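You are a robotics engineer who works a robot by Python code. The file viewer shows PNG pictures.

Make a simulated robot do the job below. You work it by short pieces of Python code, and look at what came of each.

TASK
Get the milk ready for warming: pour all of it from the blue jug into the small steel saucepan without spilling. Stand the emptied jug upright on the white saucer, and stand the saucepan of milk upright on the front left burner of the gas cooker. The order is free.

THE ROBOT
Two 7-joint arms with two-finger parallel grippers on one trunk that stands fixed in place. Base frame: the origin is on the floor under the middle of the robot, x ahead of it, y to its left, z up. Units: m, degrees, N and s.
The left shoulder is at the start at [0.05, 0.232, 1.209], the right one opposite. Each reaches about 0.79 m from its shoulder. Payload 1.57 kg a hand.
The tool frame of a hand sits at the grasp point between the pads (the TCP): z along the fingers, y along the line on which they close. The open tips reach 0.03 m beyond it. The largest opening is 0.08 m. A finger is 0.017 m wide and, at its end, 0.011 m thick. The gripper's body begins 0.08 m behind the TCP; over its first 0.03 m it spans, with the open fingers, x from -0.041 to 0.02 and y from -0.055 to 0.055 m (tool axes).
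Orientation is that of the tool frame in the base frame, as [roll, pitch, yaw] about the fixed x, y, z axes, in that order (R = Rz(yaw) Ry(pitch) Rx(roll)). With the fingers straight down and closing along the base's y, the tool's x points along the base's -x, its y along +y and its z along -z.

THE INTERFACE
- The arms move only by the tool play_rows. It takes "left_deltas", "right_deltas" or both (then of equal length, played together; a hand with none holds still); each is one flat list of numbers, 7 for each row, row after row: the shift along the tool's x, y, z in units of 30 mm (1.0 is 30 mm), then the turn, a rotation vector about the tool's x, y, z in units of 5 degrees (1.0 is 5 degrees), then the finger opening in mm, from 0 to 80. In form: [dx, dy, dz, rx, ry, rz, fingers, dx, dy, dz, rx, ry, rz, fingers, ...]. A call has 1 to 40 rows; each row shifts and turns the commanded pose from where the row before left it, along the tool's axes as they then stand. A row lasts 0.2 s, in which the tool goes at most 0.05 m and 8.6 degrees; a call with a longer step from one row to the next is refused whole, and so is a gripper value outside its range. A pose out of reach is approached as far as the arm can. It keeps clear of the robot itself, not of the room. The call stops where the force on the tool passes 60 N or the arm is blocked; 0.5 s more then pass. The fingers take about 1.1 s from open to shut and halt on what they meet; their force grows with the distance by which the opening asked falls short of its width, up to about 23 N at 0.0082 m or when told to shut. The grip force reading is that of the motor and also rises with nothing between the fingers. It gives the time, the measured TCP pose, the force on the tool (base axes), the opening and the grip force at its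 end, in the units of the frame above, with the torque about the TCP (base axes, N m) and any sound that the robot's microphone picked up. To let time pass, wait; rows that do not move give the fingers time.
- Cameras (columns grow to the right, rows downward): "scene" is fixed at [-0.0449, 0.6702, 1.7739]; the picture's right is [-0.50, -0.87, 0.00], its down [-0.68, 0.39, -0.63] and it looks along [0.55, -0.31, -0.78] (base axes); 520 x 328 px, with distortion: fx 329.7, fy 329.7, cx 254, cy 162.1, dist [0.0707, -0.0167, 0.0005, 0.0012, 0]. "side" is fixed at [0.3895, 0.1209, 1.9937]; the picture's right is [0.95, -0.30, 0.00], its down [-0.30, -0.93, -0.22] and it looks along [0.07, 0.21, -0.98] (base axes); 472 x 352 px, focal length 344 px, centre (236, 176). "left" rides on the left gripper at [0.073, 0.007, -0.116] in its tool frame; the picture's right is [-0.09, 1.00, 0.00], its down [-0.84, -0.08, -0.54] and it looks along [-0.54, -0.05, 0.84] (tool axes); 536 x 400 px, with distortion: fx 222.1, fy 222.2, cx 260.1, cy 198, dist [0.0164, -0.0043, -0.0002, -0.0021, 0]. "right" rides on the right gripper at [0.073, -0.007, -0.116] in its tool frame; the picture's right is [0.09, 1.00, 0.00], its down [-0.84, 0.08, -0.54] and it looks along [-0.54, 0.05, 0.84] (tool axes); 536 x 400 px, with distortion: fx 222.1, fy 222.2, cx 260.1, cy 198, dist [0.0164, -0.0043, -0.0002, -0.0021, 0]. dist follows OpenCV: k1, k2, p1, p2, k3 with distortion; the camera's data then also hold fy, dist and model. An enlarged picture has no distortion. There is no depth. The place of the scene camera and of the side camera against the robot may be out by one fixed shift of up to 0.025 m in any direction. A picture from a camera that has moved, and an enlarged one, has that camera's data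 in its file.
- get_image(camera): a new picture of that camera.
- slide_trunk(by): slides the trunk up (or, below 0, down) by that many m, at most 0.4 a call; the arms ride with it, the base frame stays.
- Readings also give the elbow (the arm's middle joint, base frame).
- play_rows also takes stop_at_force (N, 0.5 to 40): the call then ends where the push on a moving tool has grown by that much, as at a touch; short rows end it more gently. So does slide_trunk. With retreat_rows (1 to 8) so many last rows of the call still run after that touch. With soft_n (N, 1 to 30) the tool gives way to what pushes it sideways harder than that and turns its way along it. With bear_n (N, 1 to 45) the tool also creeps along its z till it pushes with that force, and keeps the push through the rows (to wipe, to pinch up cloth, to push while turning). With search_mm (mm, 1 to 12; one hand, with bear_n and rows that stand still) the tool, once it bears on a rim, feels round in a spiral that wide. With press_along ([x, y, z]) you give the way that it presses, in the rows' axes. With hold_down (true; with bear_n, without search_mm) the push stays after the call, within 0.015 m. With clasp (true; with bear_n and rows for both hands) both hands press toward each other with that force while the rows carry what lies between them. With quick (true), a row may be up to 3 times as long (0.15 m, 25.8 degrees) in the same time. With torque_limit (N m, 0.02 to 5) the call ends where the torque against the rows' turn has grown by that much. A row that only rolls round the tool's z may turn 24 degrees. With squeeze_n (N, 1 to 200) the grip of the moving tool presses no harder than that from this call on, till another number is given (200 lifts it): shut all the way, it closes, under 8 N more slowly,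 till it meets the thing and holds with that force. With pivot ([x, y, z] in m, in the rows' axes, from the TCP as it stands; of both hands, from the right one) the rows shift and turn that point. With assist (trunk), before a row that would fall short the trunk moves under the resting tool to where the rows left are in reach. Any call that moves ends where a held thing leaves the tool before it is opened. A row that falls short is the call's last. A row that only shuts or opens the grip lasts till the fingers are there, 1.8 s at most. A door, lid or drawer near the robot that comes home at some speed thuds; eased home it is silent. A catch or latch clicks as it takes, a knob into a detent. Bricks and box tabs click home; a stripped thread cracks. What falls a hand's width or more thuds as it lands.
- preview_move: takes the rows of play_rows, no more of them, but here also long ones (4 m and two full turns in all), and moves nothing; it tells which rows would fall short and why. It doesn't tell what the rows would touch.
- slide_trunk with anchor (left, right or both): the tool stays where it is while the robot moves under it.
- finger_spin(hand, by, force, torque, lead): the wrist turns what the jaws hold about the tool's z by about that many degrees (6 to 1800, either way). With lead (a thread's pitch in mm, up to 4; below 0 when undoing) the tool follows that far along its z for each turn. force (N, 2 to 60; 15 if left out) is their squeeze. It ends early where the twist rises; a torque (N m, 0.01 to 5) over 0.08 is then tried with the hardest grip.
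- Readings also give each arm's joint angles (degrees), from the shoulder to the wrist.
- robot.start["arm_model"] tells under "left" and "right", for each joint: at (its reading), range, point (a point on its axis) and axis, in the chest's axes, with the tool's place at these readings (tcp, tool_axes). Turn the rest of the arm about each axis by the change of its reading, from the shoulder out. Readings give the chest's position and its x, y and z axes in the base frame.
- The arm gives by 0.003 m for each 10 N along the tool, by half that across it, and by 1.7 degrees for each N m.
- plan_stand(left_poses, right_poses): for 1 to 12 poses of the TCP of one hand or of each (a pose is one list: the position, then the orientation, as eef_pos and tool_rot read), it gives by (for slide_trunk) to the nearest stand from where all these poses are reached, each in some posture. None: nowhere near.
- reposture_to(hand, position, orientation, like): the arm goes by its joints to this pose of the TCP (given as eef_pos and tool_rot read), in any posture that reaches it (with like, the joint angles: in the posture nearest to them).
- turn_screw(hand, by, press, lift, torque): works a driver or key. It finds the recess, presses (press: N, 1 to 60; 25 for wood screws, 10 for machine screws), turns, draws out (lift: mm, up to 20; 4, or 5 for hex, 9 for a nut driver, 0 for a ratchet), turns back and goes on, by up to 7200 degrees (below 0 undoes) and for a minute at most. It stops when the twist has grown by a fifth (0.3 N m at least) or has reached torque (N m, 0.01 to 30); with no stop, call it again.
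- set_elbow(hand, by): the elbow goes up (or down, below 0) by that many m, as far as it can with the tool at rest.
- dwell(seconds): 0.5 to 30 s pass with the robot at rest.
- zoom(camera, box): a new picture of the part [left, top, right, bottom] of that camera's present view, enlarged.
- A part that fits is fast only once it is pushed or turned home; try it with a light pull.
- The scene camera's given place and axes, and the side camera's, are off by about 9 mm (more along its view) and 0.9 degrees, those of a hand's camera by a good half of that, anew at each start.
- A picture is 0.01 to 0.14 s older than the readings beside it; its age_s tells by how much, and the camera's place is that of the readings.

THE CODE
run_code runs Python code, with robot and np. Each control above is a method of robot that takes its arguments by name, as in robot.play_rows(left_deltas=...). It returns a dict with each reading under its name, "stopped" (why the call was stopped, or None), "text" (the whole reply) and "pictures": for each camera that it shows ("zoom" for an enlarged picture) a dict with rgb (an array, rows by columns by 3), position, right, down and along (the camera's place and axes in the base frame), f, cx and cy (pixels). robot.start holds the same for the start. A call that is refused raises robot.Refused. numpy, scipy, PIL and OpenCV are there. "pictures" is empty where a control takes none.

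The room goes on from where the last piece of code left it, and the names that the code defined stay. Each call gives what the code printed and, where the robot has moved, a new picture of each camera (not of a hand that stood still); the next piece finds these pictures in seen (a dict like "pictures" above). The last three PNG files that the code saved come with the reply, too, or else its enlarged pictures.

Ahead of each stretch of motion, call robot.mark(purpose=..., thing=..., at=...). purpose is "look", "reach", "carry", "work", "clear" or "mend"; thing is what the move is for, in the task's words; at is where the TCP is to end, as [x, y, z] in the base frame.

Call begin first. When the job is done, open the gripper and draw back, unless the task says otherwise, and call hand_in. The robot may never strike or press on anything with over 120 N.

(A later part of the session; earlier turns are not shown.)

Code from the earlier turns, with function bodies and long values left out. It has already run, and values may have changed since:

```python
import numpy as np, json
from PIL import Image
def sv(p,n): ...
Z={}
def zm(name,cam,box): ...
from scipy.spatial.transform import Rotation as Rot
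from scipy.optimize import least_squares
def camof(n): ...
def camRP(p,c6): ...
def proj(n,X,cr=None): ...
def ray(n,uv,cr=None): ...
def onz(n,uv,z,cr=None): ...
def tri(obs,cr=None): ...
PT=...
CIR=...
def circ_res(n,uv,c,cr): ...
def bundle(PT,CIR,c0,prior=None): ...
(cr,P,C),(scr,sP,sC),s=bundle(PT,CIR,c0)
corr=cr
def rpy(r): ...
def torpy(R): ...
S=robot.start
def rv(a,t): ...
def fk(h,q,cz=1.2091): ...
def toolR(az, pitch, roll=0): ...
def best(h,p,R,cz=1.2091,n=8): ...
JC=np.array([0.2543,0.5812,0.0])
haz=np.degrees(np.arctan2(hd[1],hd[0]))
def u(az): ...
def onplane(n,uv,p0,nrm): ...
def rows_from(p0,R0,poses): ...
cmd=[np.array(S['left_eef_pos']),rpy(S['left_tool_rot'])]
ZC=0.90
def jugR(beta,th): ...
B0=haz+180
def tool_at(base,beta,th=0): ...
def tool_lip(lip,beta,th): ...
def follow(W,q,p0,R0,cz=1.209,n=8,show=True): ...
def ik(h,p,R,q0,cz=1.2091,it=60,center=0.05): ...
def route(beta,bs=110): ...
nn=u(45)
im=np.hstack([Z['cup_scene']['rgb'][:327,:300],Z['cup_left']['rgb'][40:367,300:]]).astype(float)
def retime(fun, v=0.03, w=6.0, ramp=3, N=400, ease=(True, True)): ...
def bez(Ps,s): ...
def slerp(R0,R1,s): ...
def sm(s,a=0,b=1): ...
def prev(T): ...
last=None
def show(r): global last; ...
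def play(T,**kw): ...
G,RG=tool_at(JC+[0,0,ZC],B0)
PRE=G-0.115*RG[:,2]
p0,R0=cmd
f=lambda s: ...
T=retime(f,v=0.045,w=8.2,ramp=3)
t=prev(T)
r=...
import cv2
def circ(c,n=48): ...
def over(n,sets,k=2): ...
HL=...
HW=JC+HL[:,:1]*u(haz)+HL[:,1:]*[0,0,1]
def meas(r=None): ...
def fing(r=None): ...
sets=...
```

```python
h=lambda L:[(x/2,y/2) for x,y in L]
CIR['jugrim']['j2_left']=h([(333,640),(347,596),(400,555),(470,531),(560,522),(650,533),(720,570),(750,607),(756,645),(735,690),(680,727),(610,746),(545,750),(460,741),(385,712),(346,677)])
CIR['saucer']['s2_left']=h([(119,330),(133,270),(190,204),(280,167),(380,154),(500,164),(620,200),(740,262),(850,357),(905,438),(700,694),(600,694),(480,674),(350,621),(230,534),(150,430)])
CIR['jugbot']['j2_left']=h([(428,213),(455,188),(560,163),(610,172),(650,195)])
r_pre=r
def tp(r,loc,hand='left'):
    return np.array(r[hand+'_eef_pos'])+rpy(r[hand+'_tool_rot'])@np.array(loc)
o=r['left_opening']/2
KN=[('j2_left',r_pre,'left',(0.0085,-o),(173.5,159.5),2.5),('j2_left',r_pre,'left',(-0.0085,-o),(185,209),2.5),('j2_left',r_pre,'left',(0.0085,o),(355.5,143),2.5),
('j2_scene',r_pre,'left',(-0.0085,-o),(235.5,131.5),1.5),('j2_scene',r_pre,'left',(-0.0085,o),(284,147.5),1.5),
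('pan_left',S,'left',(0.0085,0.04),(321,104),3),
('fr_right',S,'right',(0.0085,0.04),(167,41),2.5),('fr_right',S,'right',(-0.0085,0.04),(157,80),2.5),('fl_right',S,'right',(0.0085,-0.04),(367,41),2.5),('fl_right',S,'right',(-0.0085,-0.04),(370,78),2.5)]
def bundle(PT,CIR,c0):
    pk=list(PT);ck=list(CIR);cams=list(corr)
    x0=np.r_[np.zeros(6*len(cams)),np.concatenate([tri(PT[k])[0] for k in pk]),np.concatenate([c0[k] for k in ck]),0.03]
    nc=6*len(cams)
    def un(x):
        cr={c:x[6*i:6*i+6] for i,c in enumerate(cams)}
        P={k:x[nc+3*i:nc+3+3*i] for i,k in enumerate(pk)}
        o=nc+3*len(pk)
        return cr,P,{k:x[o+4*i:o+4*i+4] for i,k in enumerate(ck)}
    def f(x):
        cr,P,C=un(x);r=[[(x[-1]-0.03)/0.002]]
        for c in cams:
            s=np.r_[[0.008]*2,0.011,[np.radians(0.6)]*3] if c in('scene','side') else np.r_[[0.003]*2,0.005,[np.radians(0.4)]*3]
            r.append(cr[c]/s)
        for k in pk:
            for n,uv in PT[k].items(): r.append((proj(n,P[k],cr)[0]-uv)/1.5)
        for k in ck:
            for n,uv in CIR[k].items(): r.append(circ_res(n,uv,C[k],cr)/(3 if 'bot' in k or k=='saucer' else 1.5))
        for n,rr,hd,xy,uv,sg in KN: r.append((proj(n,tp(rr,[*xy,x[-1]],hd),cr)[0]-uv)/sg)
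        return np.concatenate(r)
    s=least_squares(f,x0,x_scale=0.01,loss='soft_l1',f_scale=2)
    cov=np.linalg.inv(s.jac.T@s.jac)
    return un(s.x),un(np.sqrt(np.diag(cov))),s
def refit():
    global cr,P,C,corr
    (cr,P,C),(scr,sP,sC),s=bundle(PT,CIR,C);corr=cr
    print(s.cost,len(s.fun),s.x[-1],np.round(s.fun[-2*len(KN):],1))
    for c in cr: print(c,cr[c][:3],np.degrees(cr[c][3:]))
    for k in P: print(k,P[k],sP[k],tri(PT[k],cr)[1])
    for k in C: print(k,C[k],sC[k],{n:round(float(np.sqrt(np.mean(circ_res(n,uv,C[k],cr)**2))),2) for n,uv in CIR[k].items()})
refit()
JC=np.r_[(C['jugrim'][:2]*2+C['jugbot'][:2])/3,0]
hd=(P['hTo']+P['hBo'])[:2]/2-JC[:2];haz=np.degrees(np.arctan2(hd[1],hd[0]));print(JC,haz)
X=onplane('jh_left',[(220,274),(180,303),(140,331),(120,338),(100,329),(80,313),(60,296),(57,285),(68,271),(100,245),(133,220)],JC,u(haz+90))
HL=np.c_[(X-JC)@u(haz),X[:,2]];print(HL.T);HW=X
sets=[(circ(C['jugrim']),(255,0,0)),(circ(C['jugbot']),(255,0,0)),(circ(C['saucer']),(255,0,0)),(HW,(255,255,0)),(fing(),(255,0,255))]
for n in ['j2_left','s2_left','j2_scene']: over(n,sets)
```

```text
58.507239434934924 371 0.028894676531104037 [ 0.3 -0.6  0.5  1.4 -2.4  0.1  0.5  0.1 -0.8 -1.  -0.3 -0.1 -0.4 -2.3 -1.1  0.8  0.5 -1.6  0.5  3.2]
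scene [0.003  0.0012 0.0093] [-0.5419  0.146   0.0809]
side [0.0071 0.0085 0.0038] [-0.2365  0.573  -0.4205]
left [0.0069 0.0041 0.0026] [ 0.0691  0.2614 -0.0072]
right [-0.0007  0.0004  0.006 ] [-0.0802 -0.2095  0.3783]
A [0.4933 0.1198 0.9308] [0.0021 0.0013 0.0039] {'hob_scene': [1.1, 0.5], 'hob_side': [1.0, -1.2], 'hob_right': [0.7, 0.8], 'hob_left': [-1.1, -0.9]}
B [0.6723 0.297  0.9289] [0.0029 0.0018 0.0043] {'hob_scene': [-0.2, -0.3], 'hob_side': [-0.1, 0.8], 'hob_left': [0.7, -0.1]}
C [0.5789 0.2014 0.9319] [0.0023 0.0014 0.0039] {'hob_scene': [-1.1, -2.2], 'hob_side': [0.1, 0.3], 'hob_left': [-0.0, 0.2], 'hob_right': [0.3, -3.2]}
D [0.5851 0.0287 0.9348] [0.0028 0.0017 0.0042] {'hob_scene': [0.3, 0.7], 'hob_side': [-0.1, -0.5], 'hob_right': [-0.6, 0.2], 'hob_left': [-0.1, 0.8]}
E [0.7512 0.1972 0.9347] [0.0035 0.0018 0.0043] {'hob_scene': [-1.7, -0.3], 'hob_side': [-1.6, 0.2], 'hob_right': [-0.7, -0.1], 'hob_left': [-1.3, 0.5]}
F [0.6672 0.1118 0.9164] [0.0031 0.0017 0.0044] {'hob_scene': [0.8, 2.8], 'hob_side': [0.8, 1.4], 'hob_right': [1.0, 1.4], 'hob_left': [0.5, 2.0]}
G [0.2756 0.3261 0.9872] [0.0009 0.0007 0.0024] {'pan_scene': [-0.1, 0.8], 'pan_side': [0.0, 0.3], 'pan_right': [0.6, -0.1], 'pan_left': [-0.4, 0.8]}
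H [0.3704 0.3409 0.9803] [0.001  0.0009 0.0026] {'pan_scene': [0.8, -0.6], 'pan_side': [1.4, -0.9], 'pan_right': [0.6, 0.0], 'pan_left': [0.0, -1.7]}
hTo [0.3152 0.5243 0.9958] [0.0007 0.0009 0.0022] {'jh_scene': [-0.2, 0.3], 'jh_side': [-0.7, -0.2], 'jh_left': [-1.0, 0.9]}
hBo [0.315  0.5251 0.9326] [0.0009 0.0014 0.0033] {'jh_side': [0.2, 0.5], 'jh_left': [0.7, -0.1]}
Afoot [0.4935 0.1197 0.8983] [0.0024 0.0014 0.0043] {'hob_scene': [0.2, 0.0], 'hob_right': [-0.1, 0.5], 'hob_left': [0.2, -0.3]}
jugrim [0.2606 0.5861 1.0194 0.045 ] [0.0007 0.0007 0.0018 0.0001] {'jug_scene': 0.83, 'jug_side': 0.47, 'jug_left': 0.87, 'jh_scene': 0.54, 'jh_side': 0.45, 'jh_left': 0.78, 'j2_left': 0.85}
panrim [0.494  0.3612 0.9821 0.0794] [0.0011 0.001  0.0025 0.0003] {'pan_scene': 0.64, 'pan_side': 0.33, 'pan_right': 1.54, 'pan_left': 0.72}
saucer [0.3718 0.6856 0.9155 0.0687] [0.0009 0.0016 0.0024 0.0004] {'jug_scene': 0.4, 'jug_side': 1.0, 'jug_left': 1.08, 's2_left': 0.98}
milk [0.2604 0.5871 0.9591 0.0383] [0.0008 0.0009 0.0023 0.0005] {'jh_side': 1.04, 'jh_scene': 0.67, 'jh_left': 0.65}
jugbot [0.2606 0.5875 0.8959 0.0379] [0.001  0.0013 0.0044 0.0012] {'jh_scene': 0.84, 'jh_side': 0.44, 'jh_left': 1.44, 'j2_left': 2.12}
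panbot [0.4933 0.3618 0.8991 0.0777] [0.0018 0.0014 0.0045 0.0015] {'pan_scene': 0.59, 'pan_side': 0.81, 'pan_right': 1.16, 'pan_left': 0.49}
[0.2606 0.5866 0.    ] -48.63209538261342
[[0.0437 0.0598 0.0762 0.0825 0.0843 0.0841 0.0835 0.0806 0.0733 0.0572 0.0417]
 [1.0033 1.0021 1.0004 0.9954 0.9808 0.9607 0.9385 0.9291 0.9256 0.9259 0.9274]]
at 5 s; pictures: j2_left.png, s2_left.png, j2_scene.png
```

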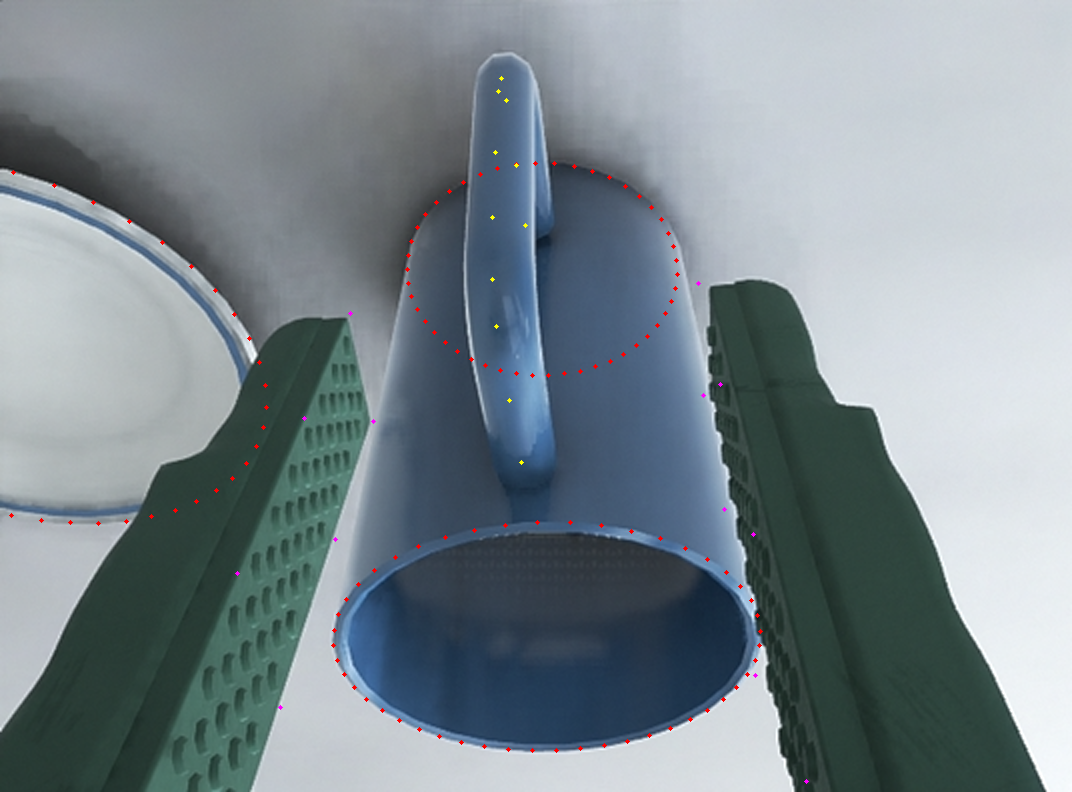

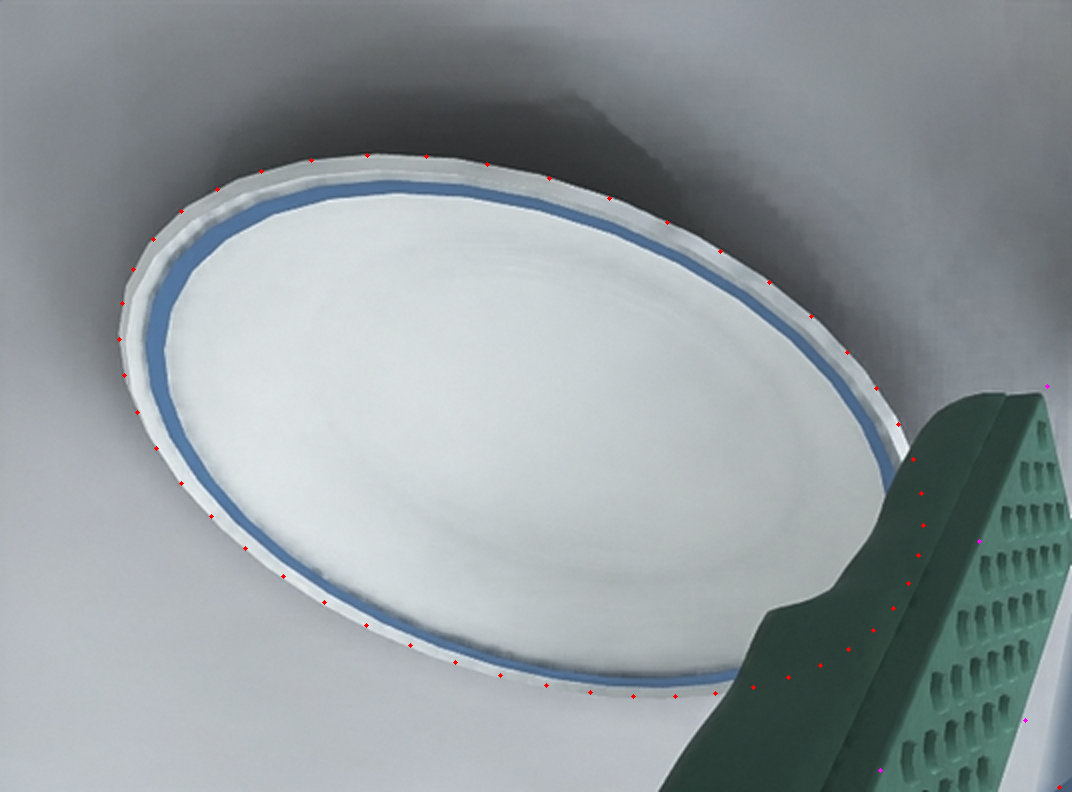

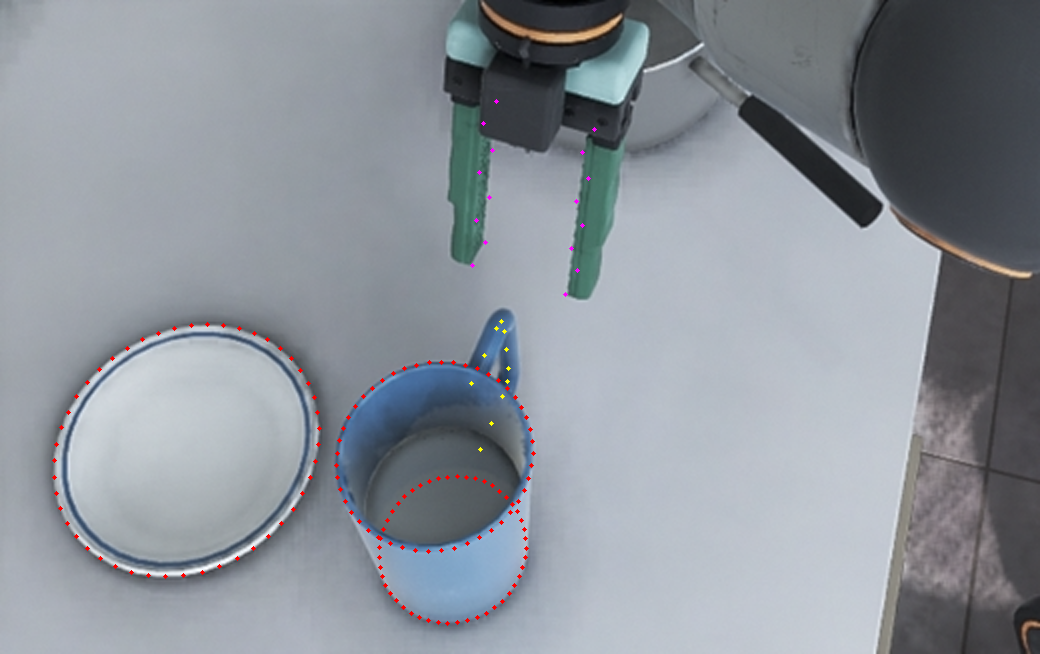

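```python
ZC=0.897;haz=-49.1;B0=haz+180
PANC=np.r_[C['panrim'][:2],0];SAU=np.r_[C['saucer'][:2],0];BUR=np.array([0.6677,0.1125,0])
gJ=np.array([-0.069,0,0.046]);LIP=np.array([0.045,0,1.0194-ZC])
G,RG=tool_at(JC+[0,0,ZC],B0)
Gc=G+[0.0008,-0.0006,0.0003]
p0,R0=cmd
f=lambda s:(bez([p0,Gc-0.06*RG[:,2],Gc],s),slerp(R0,RG,s),46-8*sm(s))
T=retime(f,v=0.02,w=8,ramp=3)
t=prev(T);print(len(T),t,G)
if 'every row' in t:
    robot.mark(purpose='reach',thing='blue jug',at=G.tolist())
    r=play(T)
    if not r['stopped'] and np.linalg.norm(r['left_force'])<3 and np.linalg.norm(meas()[0]-G)<0.003:
        r_open=r
        r=play([(cmd[0],cmd[1],0)])
        r_grip=r
```

```text
9 every row is in reach [0.3057 0.5344 0.943 ]
{'clock': 7.0, 'left_eef_pos': [0.3055, 0.5346, 0.9448], 'left_tool_rot': [-180.0, 17.8, -49.3], 'left_force': [0.3, 0.1, 1.0], 'left_ft_torque': [0.0, 0.0, 0.0], 'left_opening': 0.0395, 'left_gripper_force': 0.0, 'left_joint angles': [-27.3, 122.9, -13.7, 101.8, -75.6, 58.5, -36.3], 'left_elbow': [0.141, 0.4766, 1.3406], "left joints allow a turn about the tool's z of": [130.0, -220.0], 'chest position': [0.0002, -0.0006, 1.2092]}
err mm [-1.   0.8  1.5] deg [-0.15 -0.13 -0.2 ]
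{'clock': 7.8, 'left_eef_pos': [0.3057, 0.535, 0.9444], 'left_tool_rot': [179.9, 17.9, -49.3], 'left_force': [-0.3, -0.4, 0.9], 'left_mean force': [-0.04, -0.45, 0.04], 'left_ft_torque': [-0.03, 0.01, 0.06], 'left_opening': 0.0122, 'left_gripper_force': 23.2, 'left_joint angles': [-27.3, 122.9, -13.7, 101.9, -75.5, 58.5, -36.1], 'left_elbow': [0.141, 0.4766, 1.3406], "left joints allow a turn about the tool's z of": [130.0, -220.0], 'chest position': [0.0001, -0.0006, 1.2092]}
err mm [-0.8  1.2  1.1] deg [-0.14  0.01 -0.17]
at 8 s; pictures: scene, left, side
```

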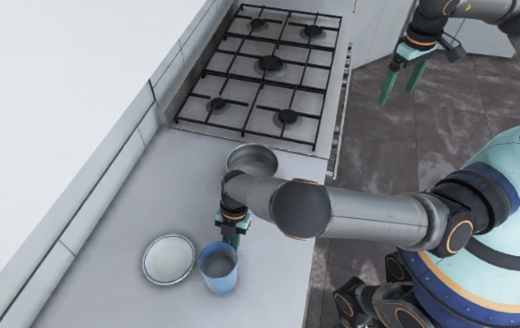

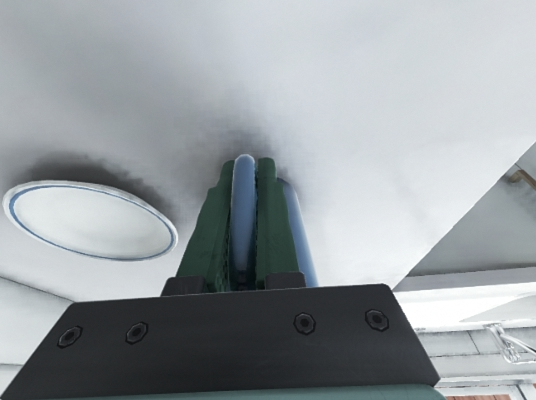

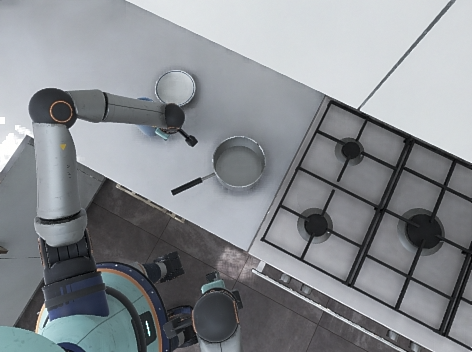

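```python
zm('g0_left','left',[180,140,340,300]);zm('g0_scene','scene',[175,225,265,297])
over('g0_scene',[(circ(C['jugrim']),(255,0,0)),(circ(C['jugbot']),(255,0,0)),(HW,(255,255,0)),(fing(),(255,0,255))])
pm,Rm=meas(r_grip)
Rj=jugR(B0,0);gJ=Rj.T@(pm-(JC+[0,0,ZC]));RJ=Rj.T@Rm
print(gJ)
p0,R0=cmd
p1,R1=tool_at(JC+[0.045,-0.04,ZC+0.11],B0-4)
f=lambda s:(bez([p0,p0+[0,0,0.08],p1],s),slerp(R0,R1,s*s),0)
T=retime(f,v=0.018,w=5,ramp=4);T+=[T[-1]]*2
t=prev(T);print(len(T),t)
if 'every row' in t:
    robot.mark(purpose='carry',thing='blue jug',at=tool_lip(PANC-0.025*u(110)+[0,0,1.06],110,42)[0].tolist())
    r=play(T)
    zm('g1_left','left',[180,140,340,300])
    Image.fromarray(np.hstack([Z['g0_left']['rgb'],Z['g1_left']['rgb']])).save('g1_left.png')
    def jugpose(r=None):
        p,R=meas(r);Rj=R@RJ.T;return p-Rj@gJ,Rj
    def jugsets():
        b,Rj=jugpose()
        return [(b+circ([0,0,LIP[2],0.045])@Rj.T,(255,0,0)),(b+circ([0,0,0,0.038])@Rj.T,(255,0,0)),(b+np.c_[-HL[:,0],0*HL[:,0],HL[:,1]-ZC]@Rj.T,(255,255,0)),(fing(),(255,0,255))]
    zm('g1_scene','scene',[160,170,270,270]);over('g1_scene',jugsets())
```

```text
g0_left 550.8 267.7 143.4 (396, 536, 3)
g0_scene 1524.4 416.1 -289.2 (327, 520, 3)
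[-0.0686 -0.0003  0.0474]
13 every row is in reach
{'clock': 10.4, 'left_eef_pos': [0.348, 0.4925, 1.0547], 'left_tool_rot': [-180.0, 17.7, -53.2], 'left_force': [0.0, 0.1, -4.8], 'left_mean force': [0.12, 0.27, -5.0], 'left_ft_torque': [-0.25, -0.18, 0.02], 'left_opening': 0.0122, 'left_gripper_force': 23.2, 'left_joint angles': [-19.2, 133.0, -5.7, 101.6, -63.7, 71.5, -42.0], 'left_elbow': [0.1299, 0.4499, 1.39], "left joints allow a turn about the tool's z of": [130.0, -220.0], 'chest position': [0.0004, -0.0002, 1.209]}
err mm [1.  0.5 0.3] deg [-0.1  -0.2   0.07]
g1_left 550.8 267.7 143.4 (396, 536, 3)
g1_scene 1088.3 387.9 -26.1 (327, 520, 3)
at 10 s; pictures: scene, left, side, g0_scene.png, g1_left.png, g1_scene.png
```

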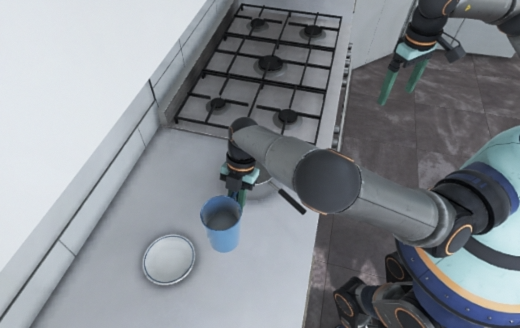

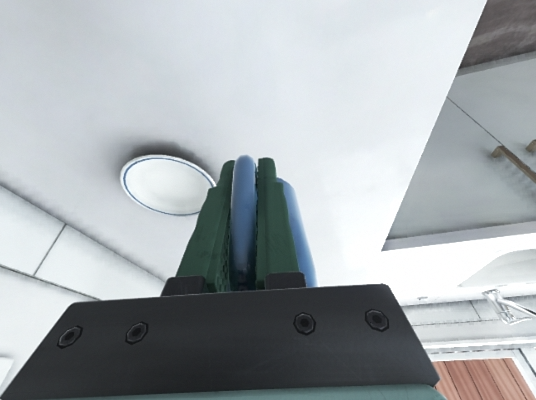

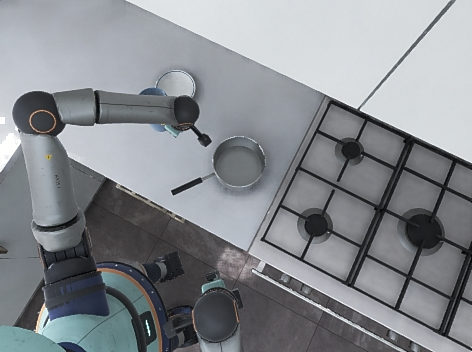

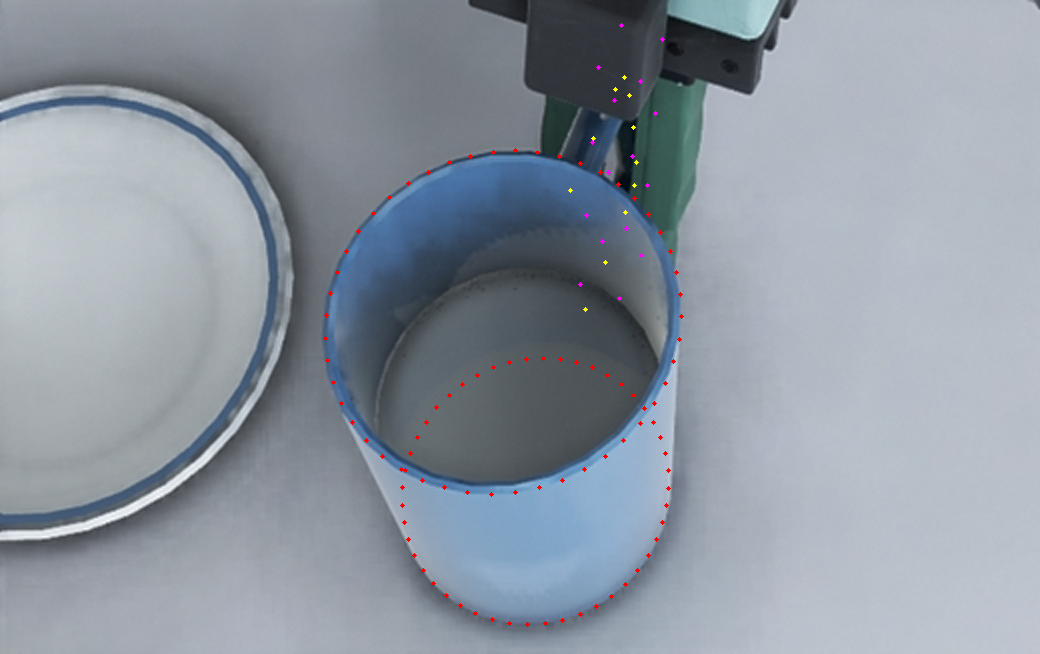

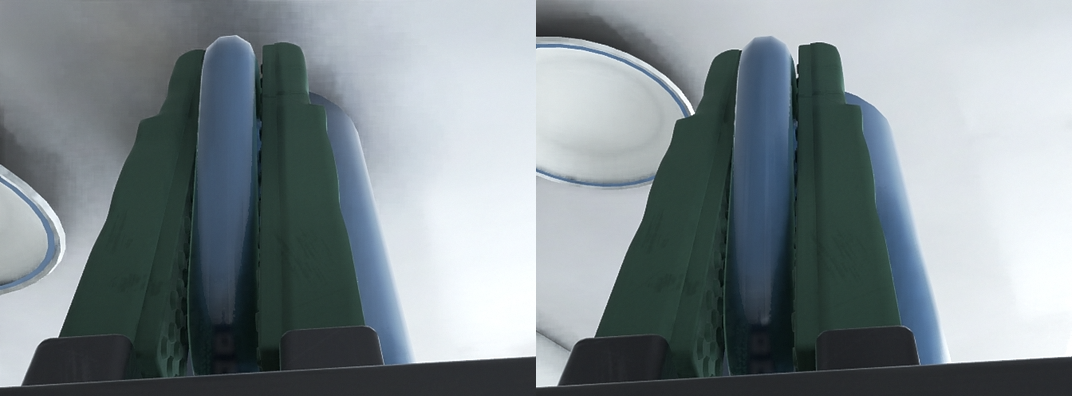

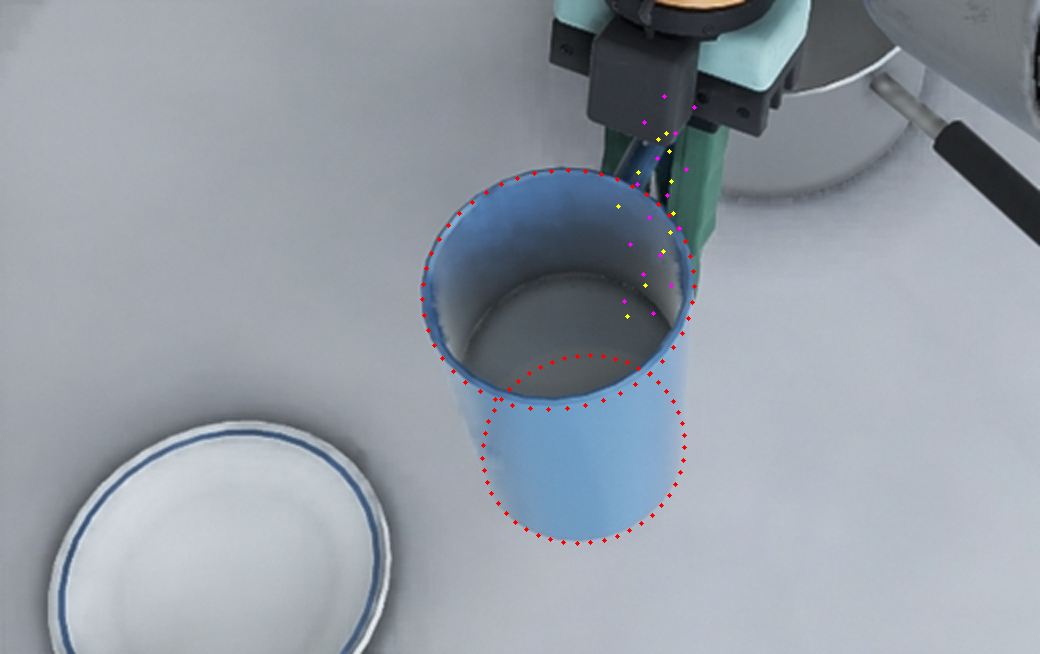

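```python
from scipy.interpolate import PchipInterpolator as PC, CubicSpline
BETA=110
jugpts=np.vstack([circ([0,0,z,0.0385+0.0065*z/LIP[2]],36) for z in np.linspace(0,LIP[2],30)]+[circ([0,0,0,r_],24) for r_ in (0.01,0.02,0.03)]+[np.c_[-HL[:,0]-0.004,0*HL[:,0],HL[:,1]-ZC-0.007]])
rimP=circ(C['panrim'],120)
from scipy.spatial import cKDTree
kt=cKDTree(np.vstack([circ([*PANC[:2],z,0.0794],120) for z in np.linspace(ZC,0.9825,12)]))
def info(T,step=1):
    for p,R,_ in T[::step]:
        Rj=R@RJ.T;b=p-Rj@gJ;X=b+jugpts@Rj.T;lip=b+Rj@LIP
        print(np.round(p,3),'tilt %.1f'%np.degrees(np.arccos(Rj[2,2])),'lip o %.3f z %.3f'%((lip-PANC)@u(BETA),lip[2]),'low %.3f clear %.3f'%(X[:,2].min(),kt.query(X)[0].min()))
lipz=PC([42,50,56,65,75,90,113],[1.056,1.039,1.029,1.019,1.011,1.003,1.002]);lipo=PC([42,56,90,113],[-0.025,-0.030,-0.027,-0.018])
def pourpose(th): return (*tool_lip(PANC+float(lipo(th))*u(BETA)+[0,0,float(lipz(th))],BETA,th),0)
p0,R0=cmd
pe=pourpose(42)[0]
def f(s):
    th=42*sm(s,0.3,1.25)/sm(1,0.3,1.25)
    R=jugR(B0-4+(BETA-B0+4)*sm(s,0,0.8),th)@RJ
    return bez([p0,p0+[0.09,-0.09,0.012],pe+0.09*u(BETA)+[0,0,0.035],pe],s),R,0
T1=retime(f,v=0.026,w=4.5,ramp=4)
info(T1);print(len(T1),prev(T1))
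ths=[42]
for d in [0.8,1.8,2.2,2.2,2.0,1.7]+[1.5]*22+[1.8,2.2,2.8,3.4,3.8,3.8,3.6,3,2,0.9]: ths.append(ths[-1]+d)
T2=[pourpose(t) for t in ths[1:]]
info(T2,3);print(len(T2),ths[-1],prev(T1[1::2]+T2[::2]))
```

```text
[0.35  0.489 1.055] tilt 0.0 lip o 0.277 z 1.130 low 1.007 clear 0.109
[0.36  0.479 1.056] tilt 0.0 lip o 0.265 z 1.131 low 1.009 clear 0.098
[0.374 0.464 1.059] tilt 0.0 lip o 0.246 z 1.134 low 1.012 clear 0.083
[0.39  0.447 1.062] tilt 0.0 lip o 0.225 z 1.137 low 1.015 clear 0.070
[0.406 0.429 1.066] tilt 0.0 lip o 0.204 z 1.141 low 1.019 clear 0.063
[0.421 0.412 1.07 ] tilt 0.0 lip o 0.184 z 1.145 low 1.023 clear 0.054
[0.435 0.395 1.074] tilt 0.3 lip o 0.164 z 1.148 low 1.026 clear 0.046
[0.449 0.378 1.077] tilt 1.6 lip o 0.146 z 1.149 low 1.027 clear 0.046
[0.461 0.362 1.081] tilt 3.6 lip o 0.130 z 1.148 low 1.027 clear 0.047
[0.472 0.348 1.083] tilt 6.1 lip o 0.115 z 1.146 low 1.025 clear 0.044
[0.481 0.334 1.085] tilt 9.0 lip o 0.102 z 1.142 low 1.022 clear 0.040
[0.491 0.32  1.087] tilt 12.1 lip o 0.089 z 1.137 low 1.018 clear 0.039
[0.499 0.307 1.088] tilt 15.3 lip o 0.077 z 1.131 low 1.014 clear 0.045
[0.507 0.295 1.089] tilt 18.7 lip o 0.065 z 1.124 low 1.010 clear 0.047
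[0.515 0.282 1.089] tilt 22.2 lip o 0.052 z 1.116 low 1.005 clear 0.042
[0.522 0.27  1.089] tilt 25.8 lip o 0.039 z 1.107 low 1.000 clear 0.034
[0.528 0.257 1.088] tilt 29.4 lip o 0.026 z 1.098 low 0.994 clear 0.024
[0.535 0.245 1.086] tilt 33.0 lip o 0.013 z 1.087 low 0.988 clear 0.013
[0.54  0.232 1.083] tilt 36.5 lip o -0.001 z 1.076 low 0.981 clear 0.001
[0.545 0.221 1.08 ] tilt 39.4 lip o -0.013 z 1.066 low 0.975 clear 0.008
[0.548 0.214 1.077] tilt 41.3 lip o -0.022 z 1.059 low 0.971 clear 0.012
[0.549 0.211 1.076] tilt 42.0 lip o -0.025 z 1.056 low 0.969 clear 0.014
22 every row is in reach
[0.549 0.211 1.076] tilt 42.8 lip o -0.025 z 1.054 low 0.969 clear 0.014
[0.549 0.211 1.077] tilt 49.0 lip o -0.028 z 1.041 low 0.965 clear 0.015
[0.548 0.214 1.08 ] tilt 54.2 lip o -0.030 z 1.032 low 0.965 clear 0.015
[0.547 0.217 1.084] tilt 58.7 lip o -0.030 z 1.026 low 0.968 clear 0.015
[0.545 0.222 1.088] tilt 63.2 lip o -0.030 z 1.021 low 0.971 clear 0.015
[0.543 0.228 1.093] tilt 67.7 lip o -0.030 z 1.017 low 0.976 clear 0.016
[0.541 0.234 1.098] tilt 72.2 lip o -0.029 z 1.013 low 0.982 clear 0.017
[0.538 0.241 1.103] tilt 76.7 lip o -0.029 z 1.010 low 0.988 clear 0.018
[0.535 0.249 1.108] tilt 81.2 lip o -0.028 z 1.007 low 0.994 clear 0.019
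[0.532 0.257 1.112] tilt 85.7 lip o -0.028 z 1.004 low 1.002 clear 0.021
[0.527 0.271 1.12 ] tilt 92.5 lip o -0.027 z 1.003 low 1.003 clear 0.025
[0.518 0.296 1.13 ] tilt 103.5 lip o -0.023 z 1.002 low 1.002 clear 0.035
[0.51  0.319 1.135] tilt 112.1 lip o -0.018 z 1.002 low 1.002 clear 0.044
38 113.0 every row is in reach
at 10 s; pictures: scene, side
```

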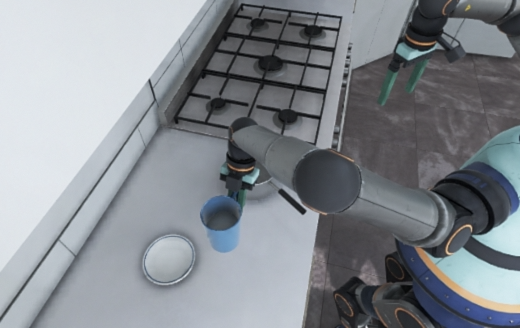

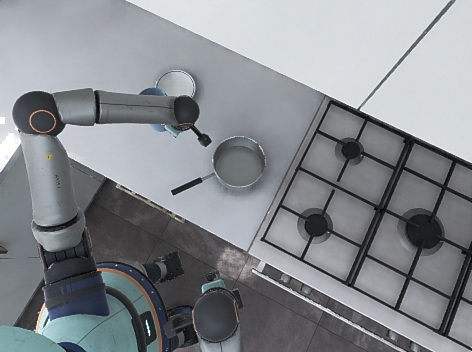

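```python
lipz=PC([36,43,50,56,65,75,90,113],[1.085,1.060,1.042,1.031,1.020,1.012,1.004,1.002]);lipo=PC([36,43,56,90,113],[-0.022,-0.027,-0.029,-0.026,-0.018])
pe=pourpose(36)[0]
def f(s):
    th=36*sm(s,0.25,1.15)/sm(1,0.25,1.15)
    R=jugR(B0-4+(BETA-B0+4)*sm(s,0,0.8),th)@RJ
    return bez([p0,p0+[0.09,-0.09,0.012],pe+0.07*u(BETA)+[0,0,0.022],pe],s),R,0
T1=retime(f,v=0.026,w=4.5,ramp=4)
def clear(T):
    return min(kt.query(p-R@RJ.T@gJ+jugpts@(R@RJ.T).T)[0].min() for p,R,_ in T)
info(T1[-9:]);t=prev(T1);print(len(T1),t,clear(T1))
if 'every row' in t and clear(T1)>0.018:
    robot.mark(purpose='carry',thing='blue jug',at=pe.tolist())
    r=play(T1)
    zm('p0_scene','scene',[195,80,315,210]);over('p0_scene',jugsets()+[(circ(C['panrim']),(0,255,0))])
    zm('p0_side','side',[190,120,310,250]);over('p0_side',jugsets()+[(circ(C['panrim']),(0,255,0))])
    zm('p0_right','right',[340,130,536,330]);over('p0_right',jugsets()+[(circ(C['panrim']),(0,255,0))])
```

```text
[0.499 0.305 1.092] tilt 14.9 lip o 0.075 z 1.136 low 1.019 clear 0.048
[0.507 0.292 1.094] tilt 18.0 lip o 0.061 z 1.131 low 1.016 clear 0.051
[0.516 0.278 1.096] tilt 21.2 lip o 0.047 z 1.125 low 1.013 clear 0.048
[0.524 0.264 1.097] tilt 24.4 lip o 0.033 z 1.118 low 1.009 clear 0.041
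[0.531 0.25  1.097] tilt 27.7 lip o 0.019 z 1.110 low 1.005 clear 0.032
[0.538 0.237 1.096] tilt 31.0 lip o 0.004 z 1.102 low 1.000 clear 0.022
[0.544 0.224 1.094] tilt 33.7 lip o -0.009 z 1.094 low 0.995 clear 0.013
[0.547 0.216 1.092] tilt 35.4 lip o -0.019 z 1.087 low 0.991 clear 0.018
[0.548 0.213 1.091] tilt 36.0 lip o -0.022 z 1.085 low 0.990 clear 0.020
21 every row is in reach 0.013354021342844927
at 10 s; pictures: scene, side
```

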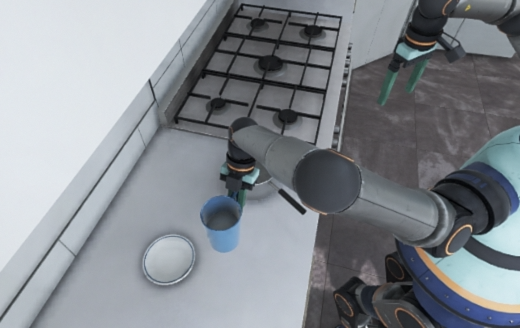

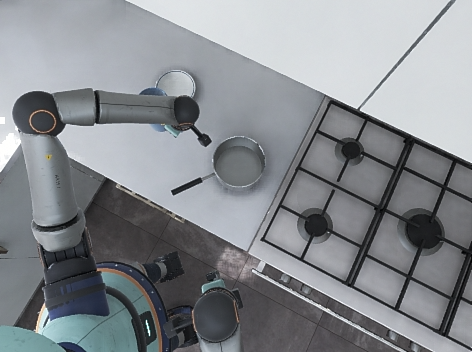

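```python
lipz=PC([36,43,50,56,65,75,90,113],[1.092,1.062,1.042,1.031,1.020,1.012,1.004,1.002])
pe=pourpose(36)[0]
T1=retime(f,v=0.026,w=4.5,ramp=4)
t=prev(T1);print(len(T1),t,clear(T1))
if 'every row' in t and clear(T1)>0.018:
    robot.mark(purpose='carry',thing='blue jug',at=pe.tolist())
    r=play(T1)
    zm('p0_scene','scene',[195,80,315,210]);over('p0_scene',jugsets()+[(circ(C['panrim']),(0,255,0))])
    zm('p0_side','side',[190,120,310,250]);over('p0_side',jugsets()+[(circ(C['panrim']),(0,255,0))])
    zm('p0_right','right',[340,130,536,330]);over('p0_right',jugsets()+[(circ(C['panrim']),(0,255,0))])
```

```text
21 every row is in reach 0.020116569124863246
{'clock': 15.1, 'left_eef_pos': [0.5481, 0.2139, 1.0971], 'left_tool_rot': [180.0, -17.9, -70.4], 'left_force': [0.3, -0.4, -6.1], 'left_ft_torque': [-0.27, -0.06, 0.01], 'left_opening': 0.0122, 'left_gripper_force': 22.5, 'left_joint angles': [-58.9, 143.9, 53.7, 74.3, -48.8, 69.0, -45.3], 'left_elbow': [0.2671, 0.3918, 1.3316], "left joints allow a turn about the tool's z of": [130.0, -220.0], 'chest position': [0.001, 0.0003, 1.2096]}
err mm [-0.2  1.1 -1. ] deg [ 0.18  0.09 -0.21]
p0_scene 833.1 257.5 206.5 (327, 520, 3)
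p0_side 930.5 198.1 151.6 (352, 472, 3)
p0_right 441.2 -13.6 134.7 (396, 536, 3)
at 15 s; pictures: scene, left, side, p0_scene.png, p0_side.png, p0_right.png
```

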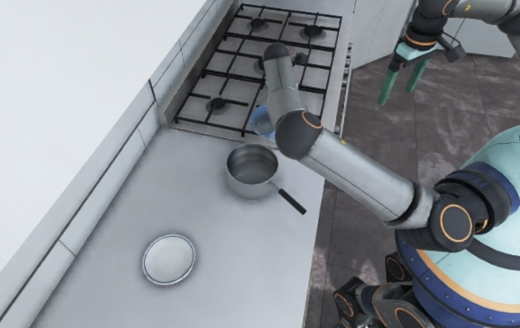

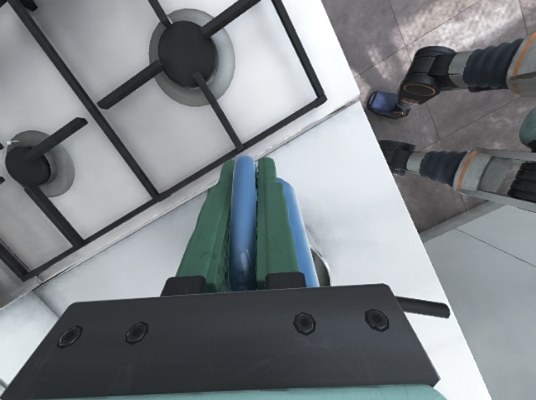

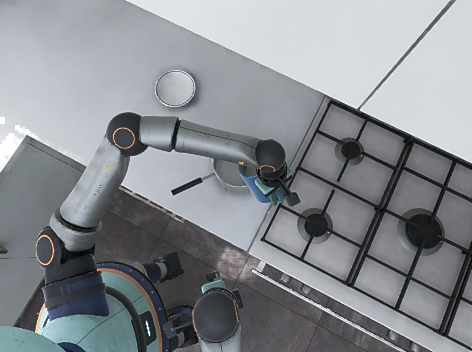

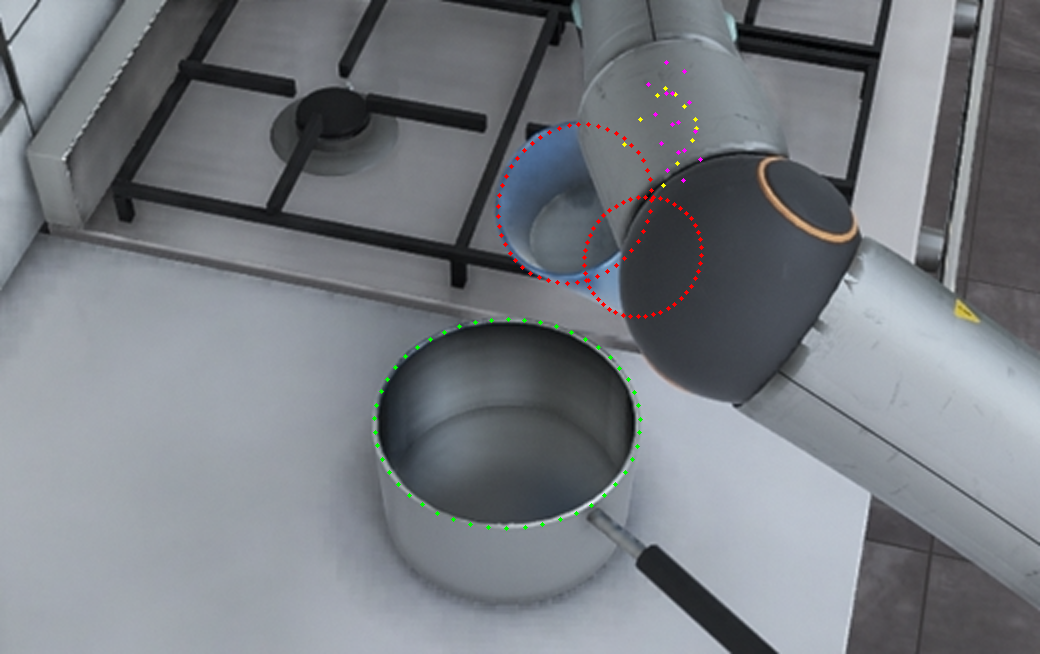

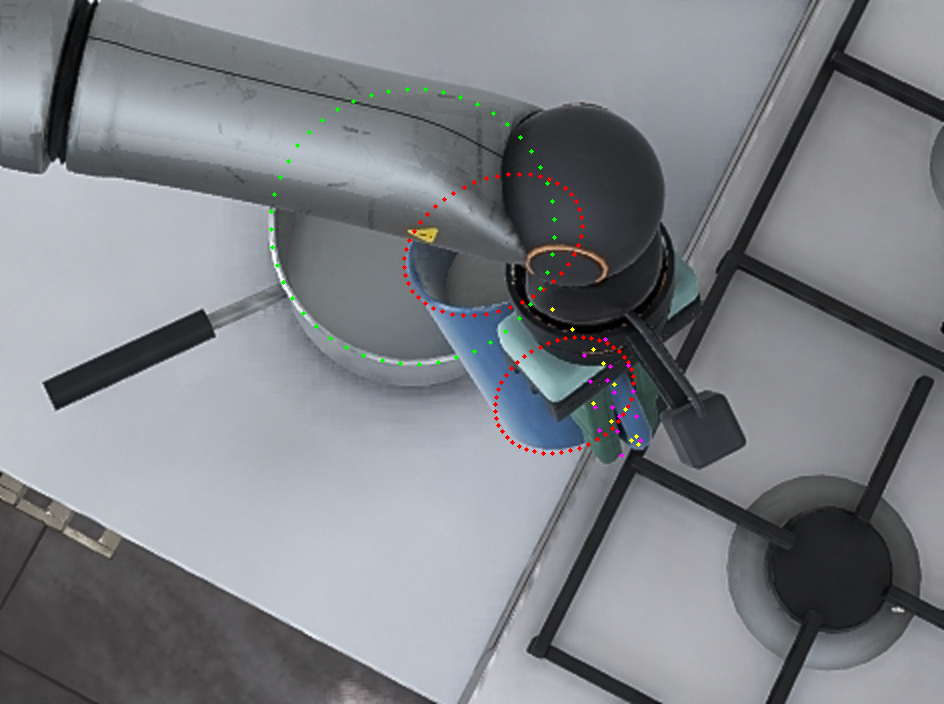

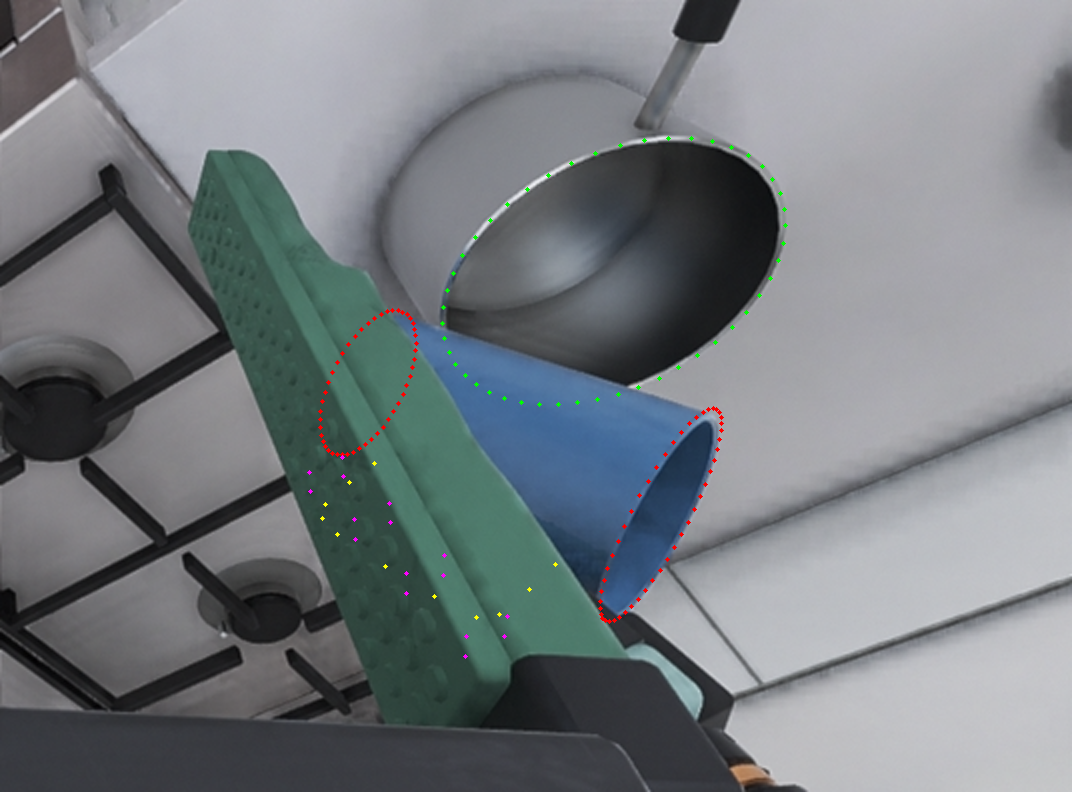

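```python
zm('hob2_left','left',[60,0,370,220])
ths=[36]
for d in [0.8,1.8,2.6,2.8,2.6,2.2,1.8]+[1.6]*23+[1.9,2.3,2.8,3.3,3.6,3.6,3.3,2.6,1.6,0.6]: ths.append(ths[-1]+d)
T2=[pourpose(min(t,113)) for t in ths[1:]]
t=prev(T2);print(len(T2),ths[-1],t,clear(T2))
if 'every row' in t and clear(T2)>0.013:
    robot.mark(purpose='work',thing='milk, from the blue jug into the small steel saucepan',at=T2[-1][0].tolist())
    r=play(T2)
    rd=robot.dwell(seconds=2.5);show(rd)
    zm('p1_scene','scene',[195,100,315,210])
    zm('p1_right','right',[340,130,536,330])
```

```text
hob2_left 388.0 344.1 349.6 (396, 536, 3)
40 112.99999999999989 every row is in reach 0.015579469786599767
{'clock': 23.5, 'left_eef_pos': [0.5089, 0.3216, 1.1358], 'left_tool_rot': [-6.1, -84.9, 116.3], 'left_force': [0.0, 0.7, -2.6], 'left_ft_torque': [0.05, 0.02, 0.01], 'left_opening': 0.0121, 'left_gripper_force': 22.8, 'left_joint angles': [-63.1, 118.4, 27.1, 73.4, 40.1, 78.3, -124.4], 'left_elbow': [0.1886, 0.4846, 1.2642], "left joints allow a turn about the tool's z of": [50.0, -310.0], 'chest position': [0.0009, 0.0002, 1.2091]}
err mm [ 0.   0.4 -0. ] deg [ 0.15 -0.32  0.25]
{'clock': 26.0, 'left_eef_pos': [0.509, 0.3216, 1.1356], 'left_tool_rot': [-5.4, -85.0, 115.7], 'left_force': [0.9, 0.9, -2.6], 'left_mean force': [0.0, 0.02, -2.9], 'left_ft_torque': [0.01, 0.02, 0.01], 'left_opening': 0.0121, 'left_gripper_force': 23.0, 'left_joint angles': [-63.1, 118.4, 27.1, 73.4, 40.1, 78.3, -124.3], 'left_elbow': [0.1886, 0.4846, 1.2642], 'chest position': [0.0008, 0.0002, 1.2091]}
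err mm [ 0.1  0.4 -0.2] deg [ 0.21 -0.22  0.34]
p1_scene 983.2 257.0 184.7 (327, 520, 3)
p1_right 441.2 -13.6 134.7 (396, 536, 3)
at 26 s; pictures: scene, left, side, hob2_left.png, p1_scene.png, p1_right.png
```

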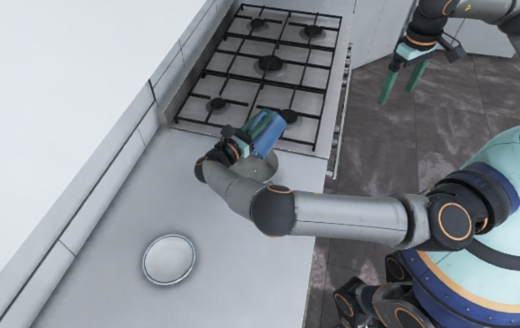

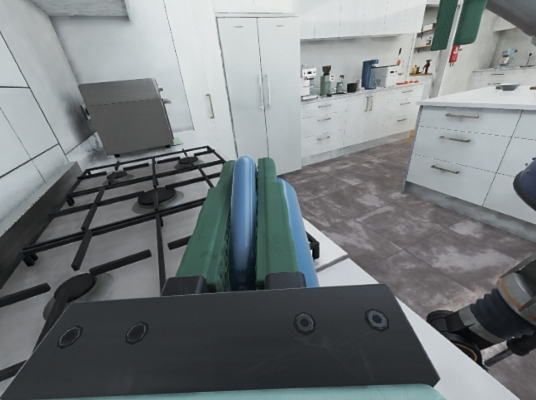

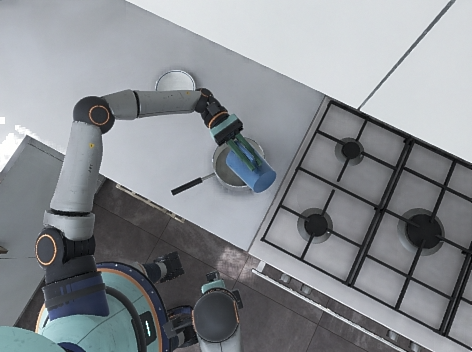

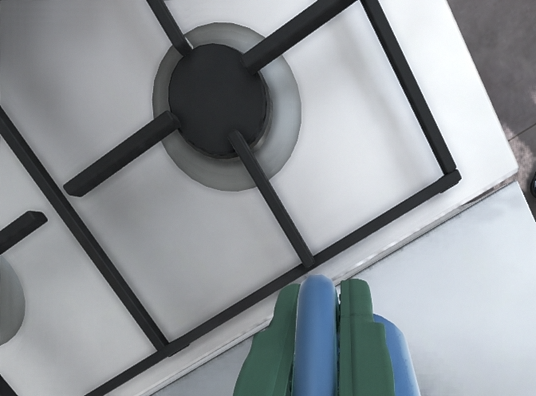

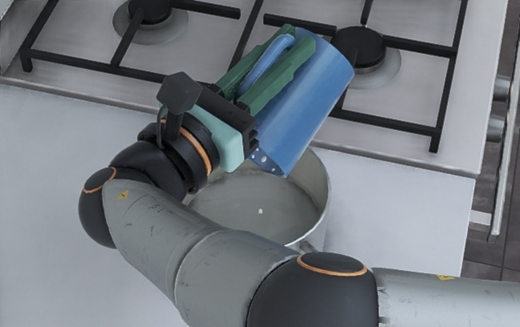

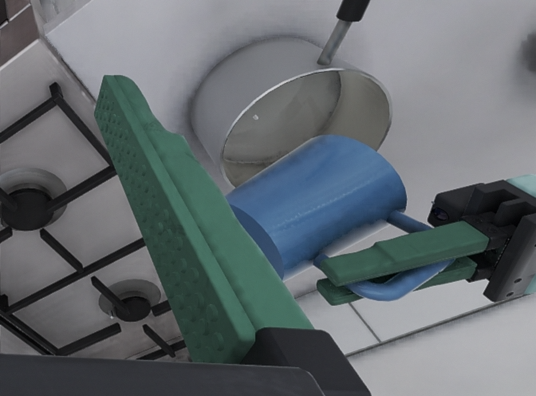

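```python
zm('p2_scene','scene',[225,135,295,190])
rd=robot.dwell(seconds=2.5);print(rd['left_mean force'])
zm('p3_scene','scene',[225,135,295,190])
zm('p3_right','right',[365,140,475,240])
```

```text
p2_scene 1963.4 224.5 161.2 (327, 520, 3)
[0.02, -0.02, -2.84]
p3_scene 1963.4 224.5 161.2 (327, 520, 3)
p3_right 881.4 -364.1 229.2 (396, 536, 3)
at 28 s; pictures: scene, side, p2_scene.png, p3_scene.png, p3_right.png
```

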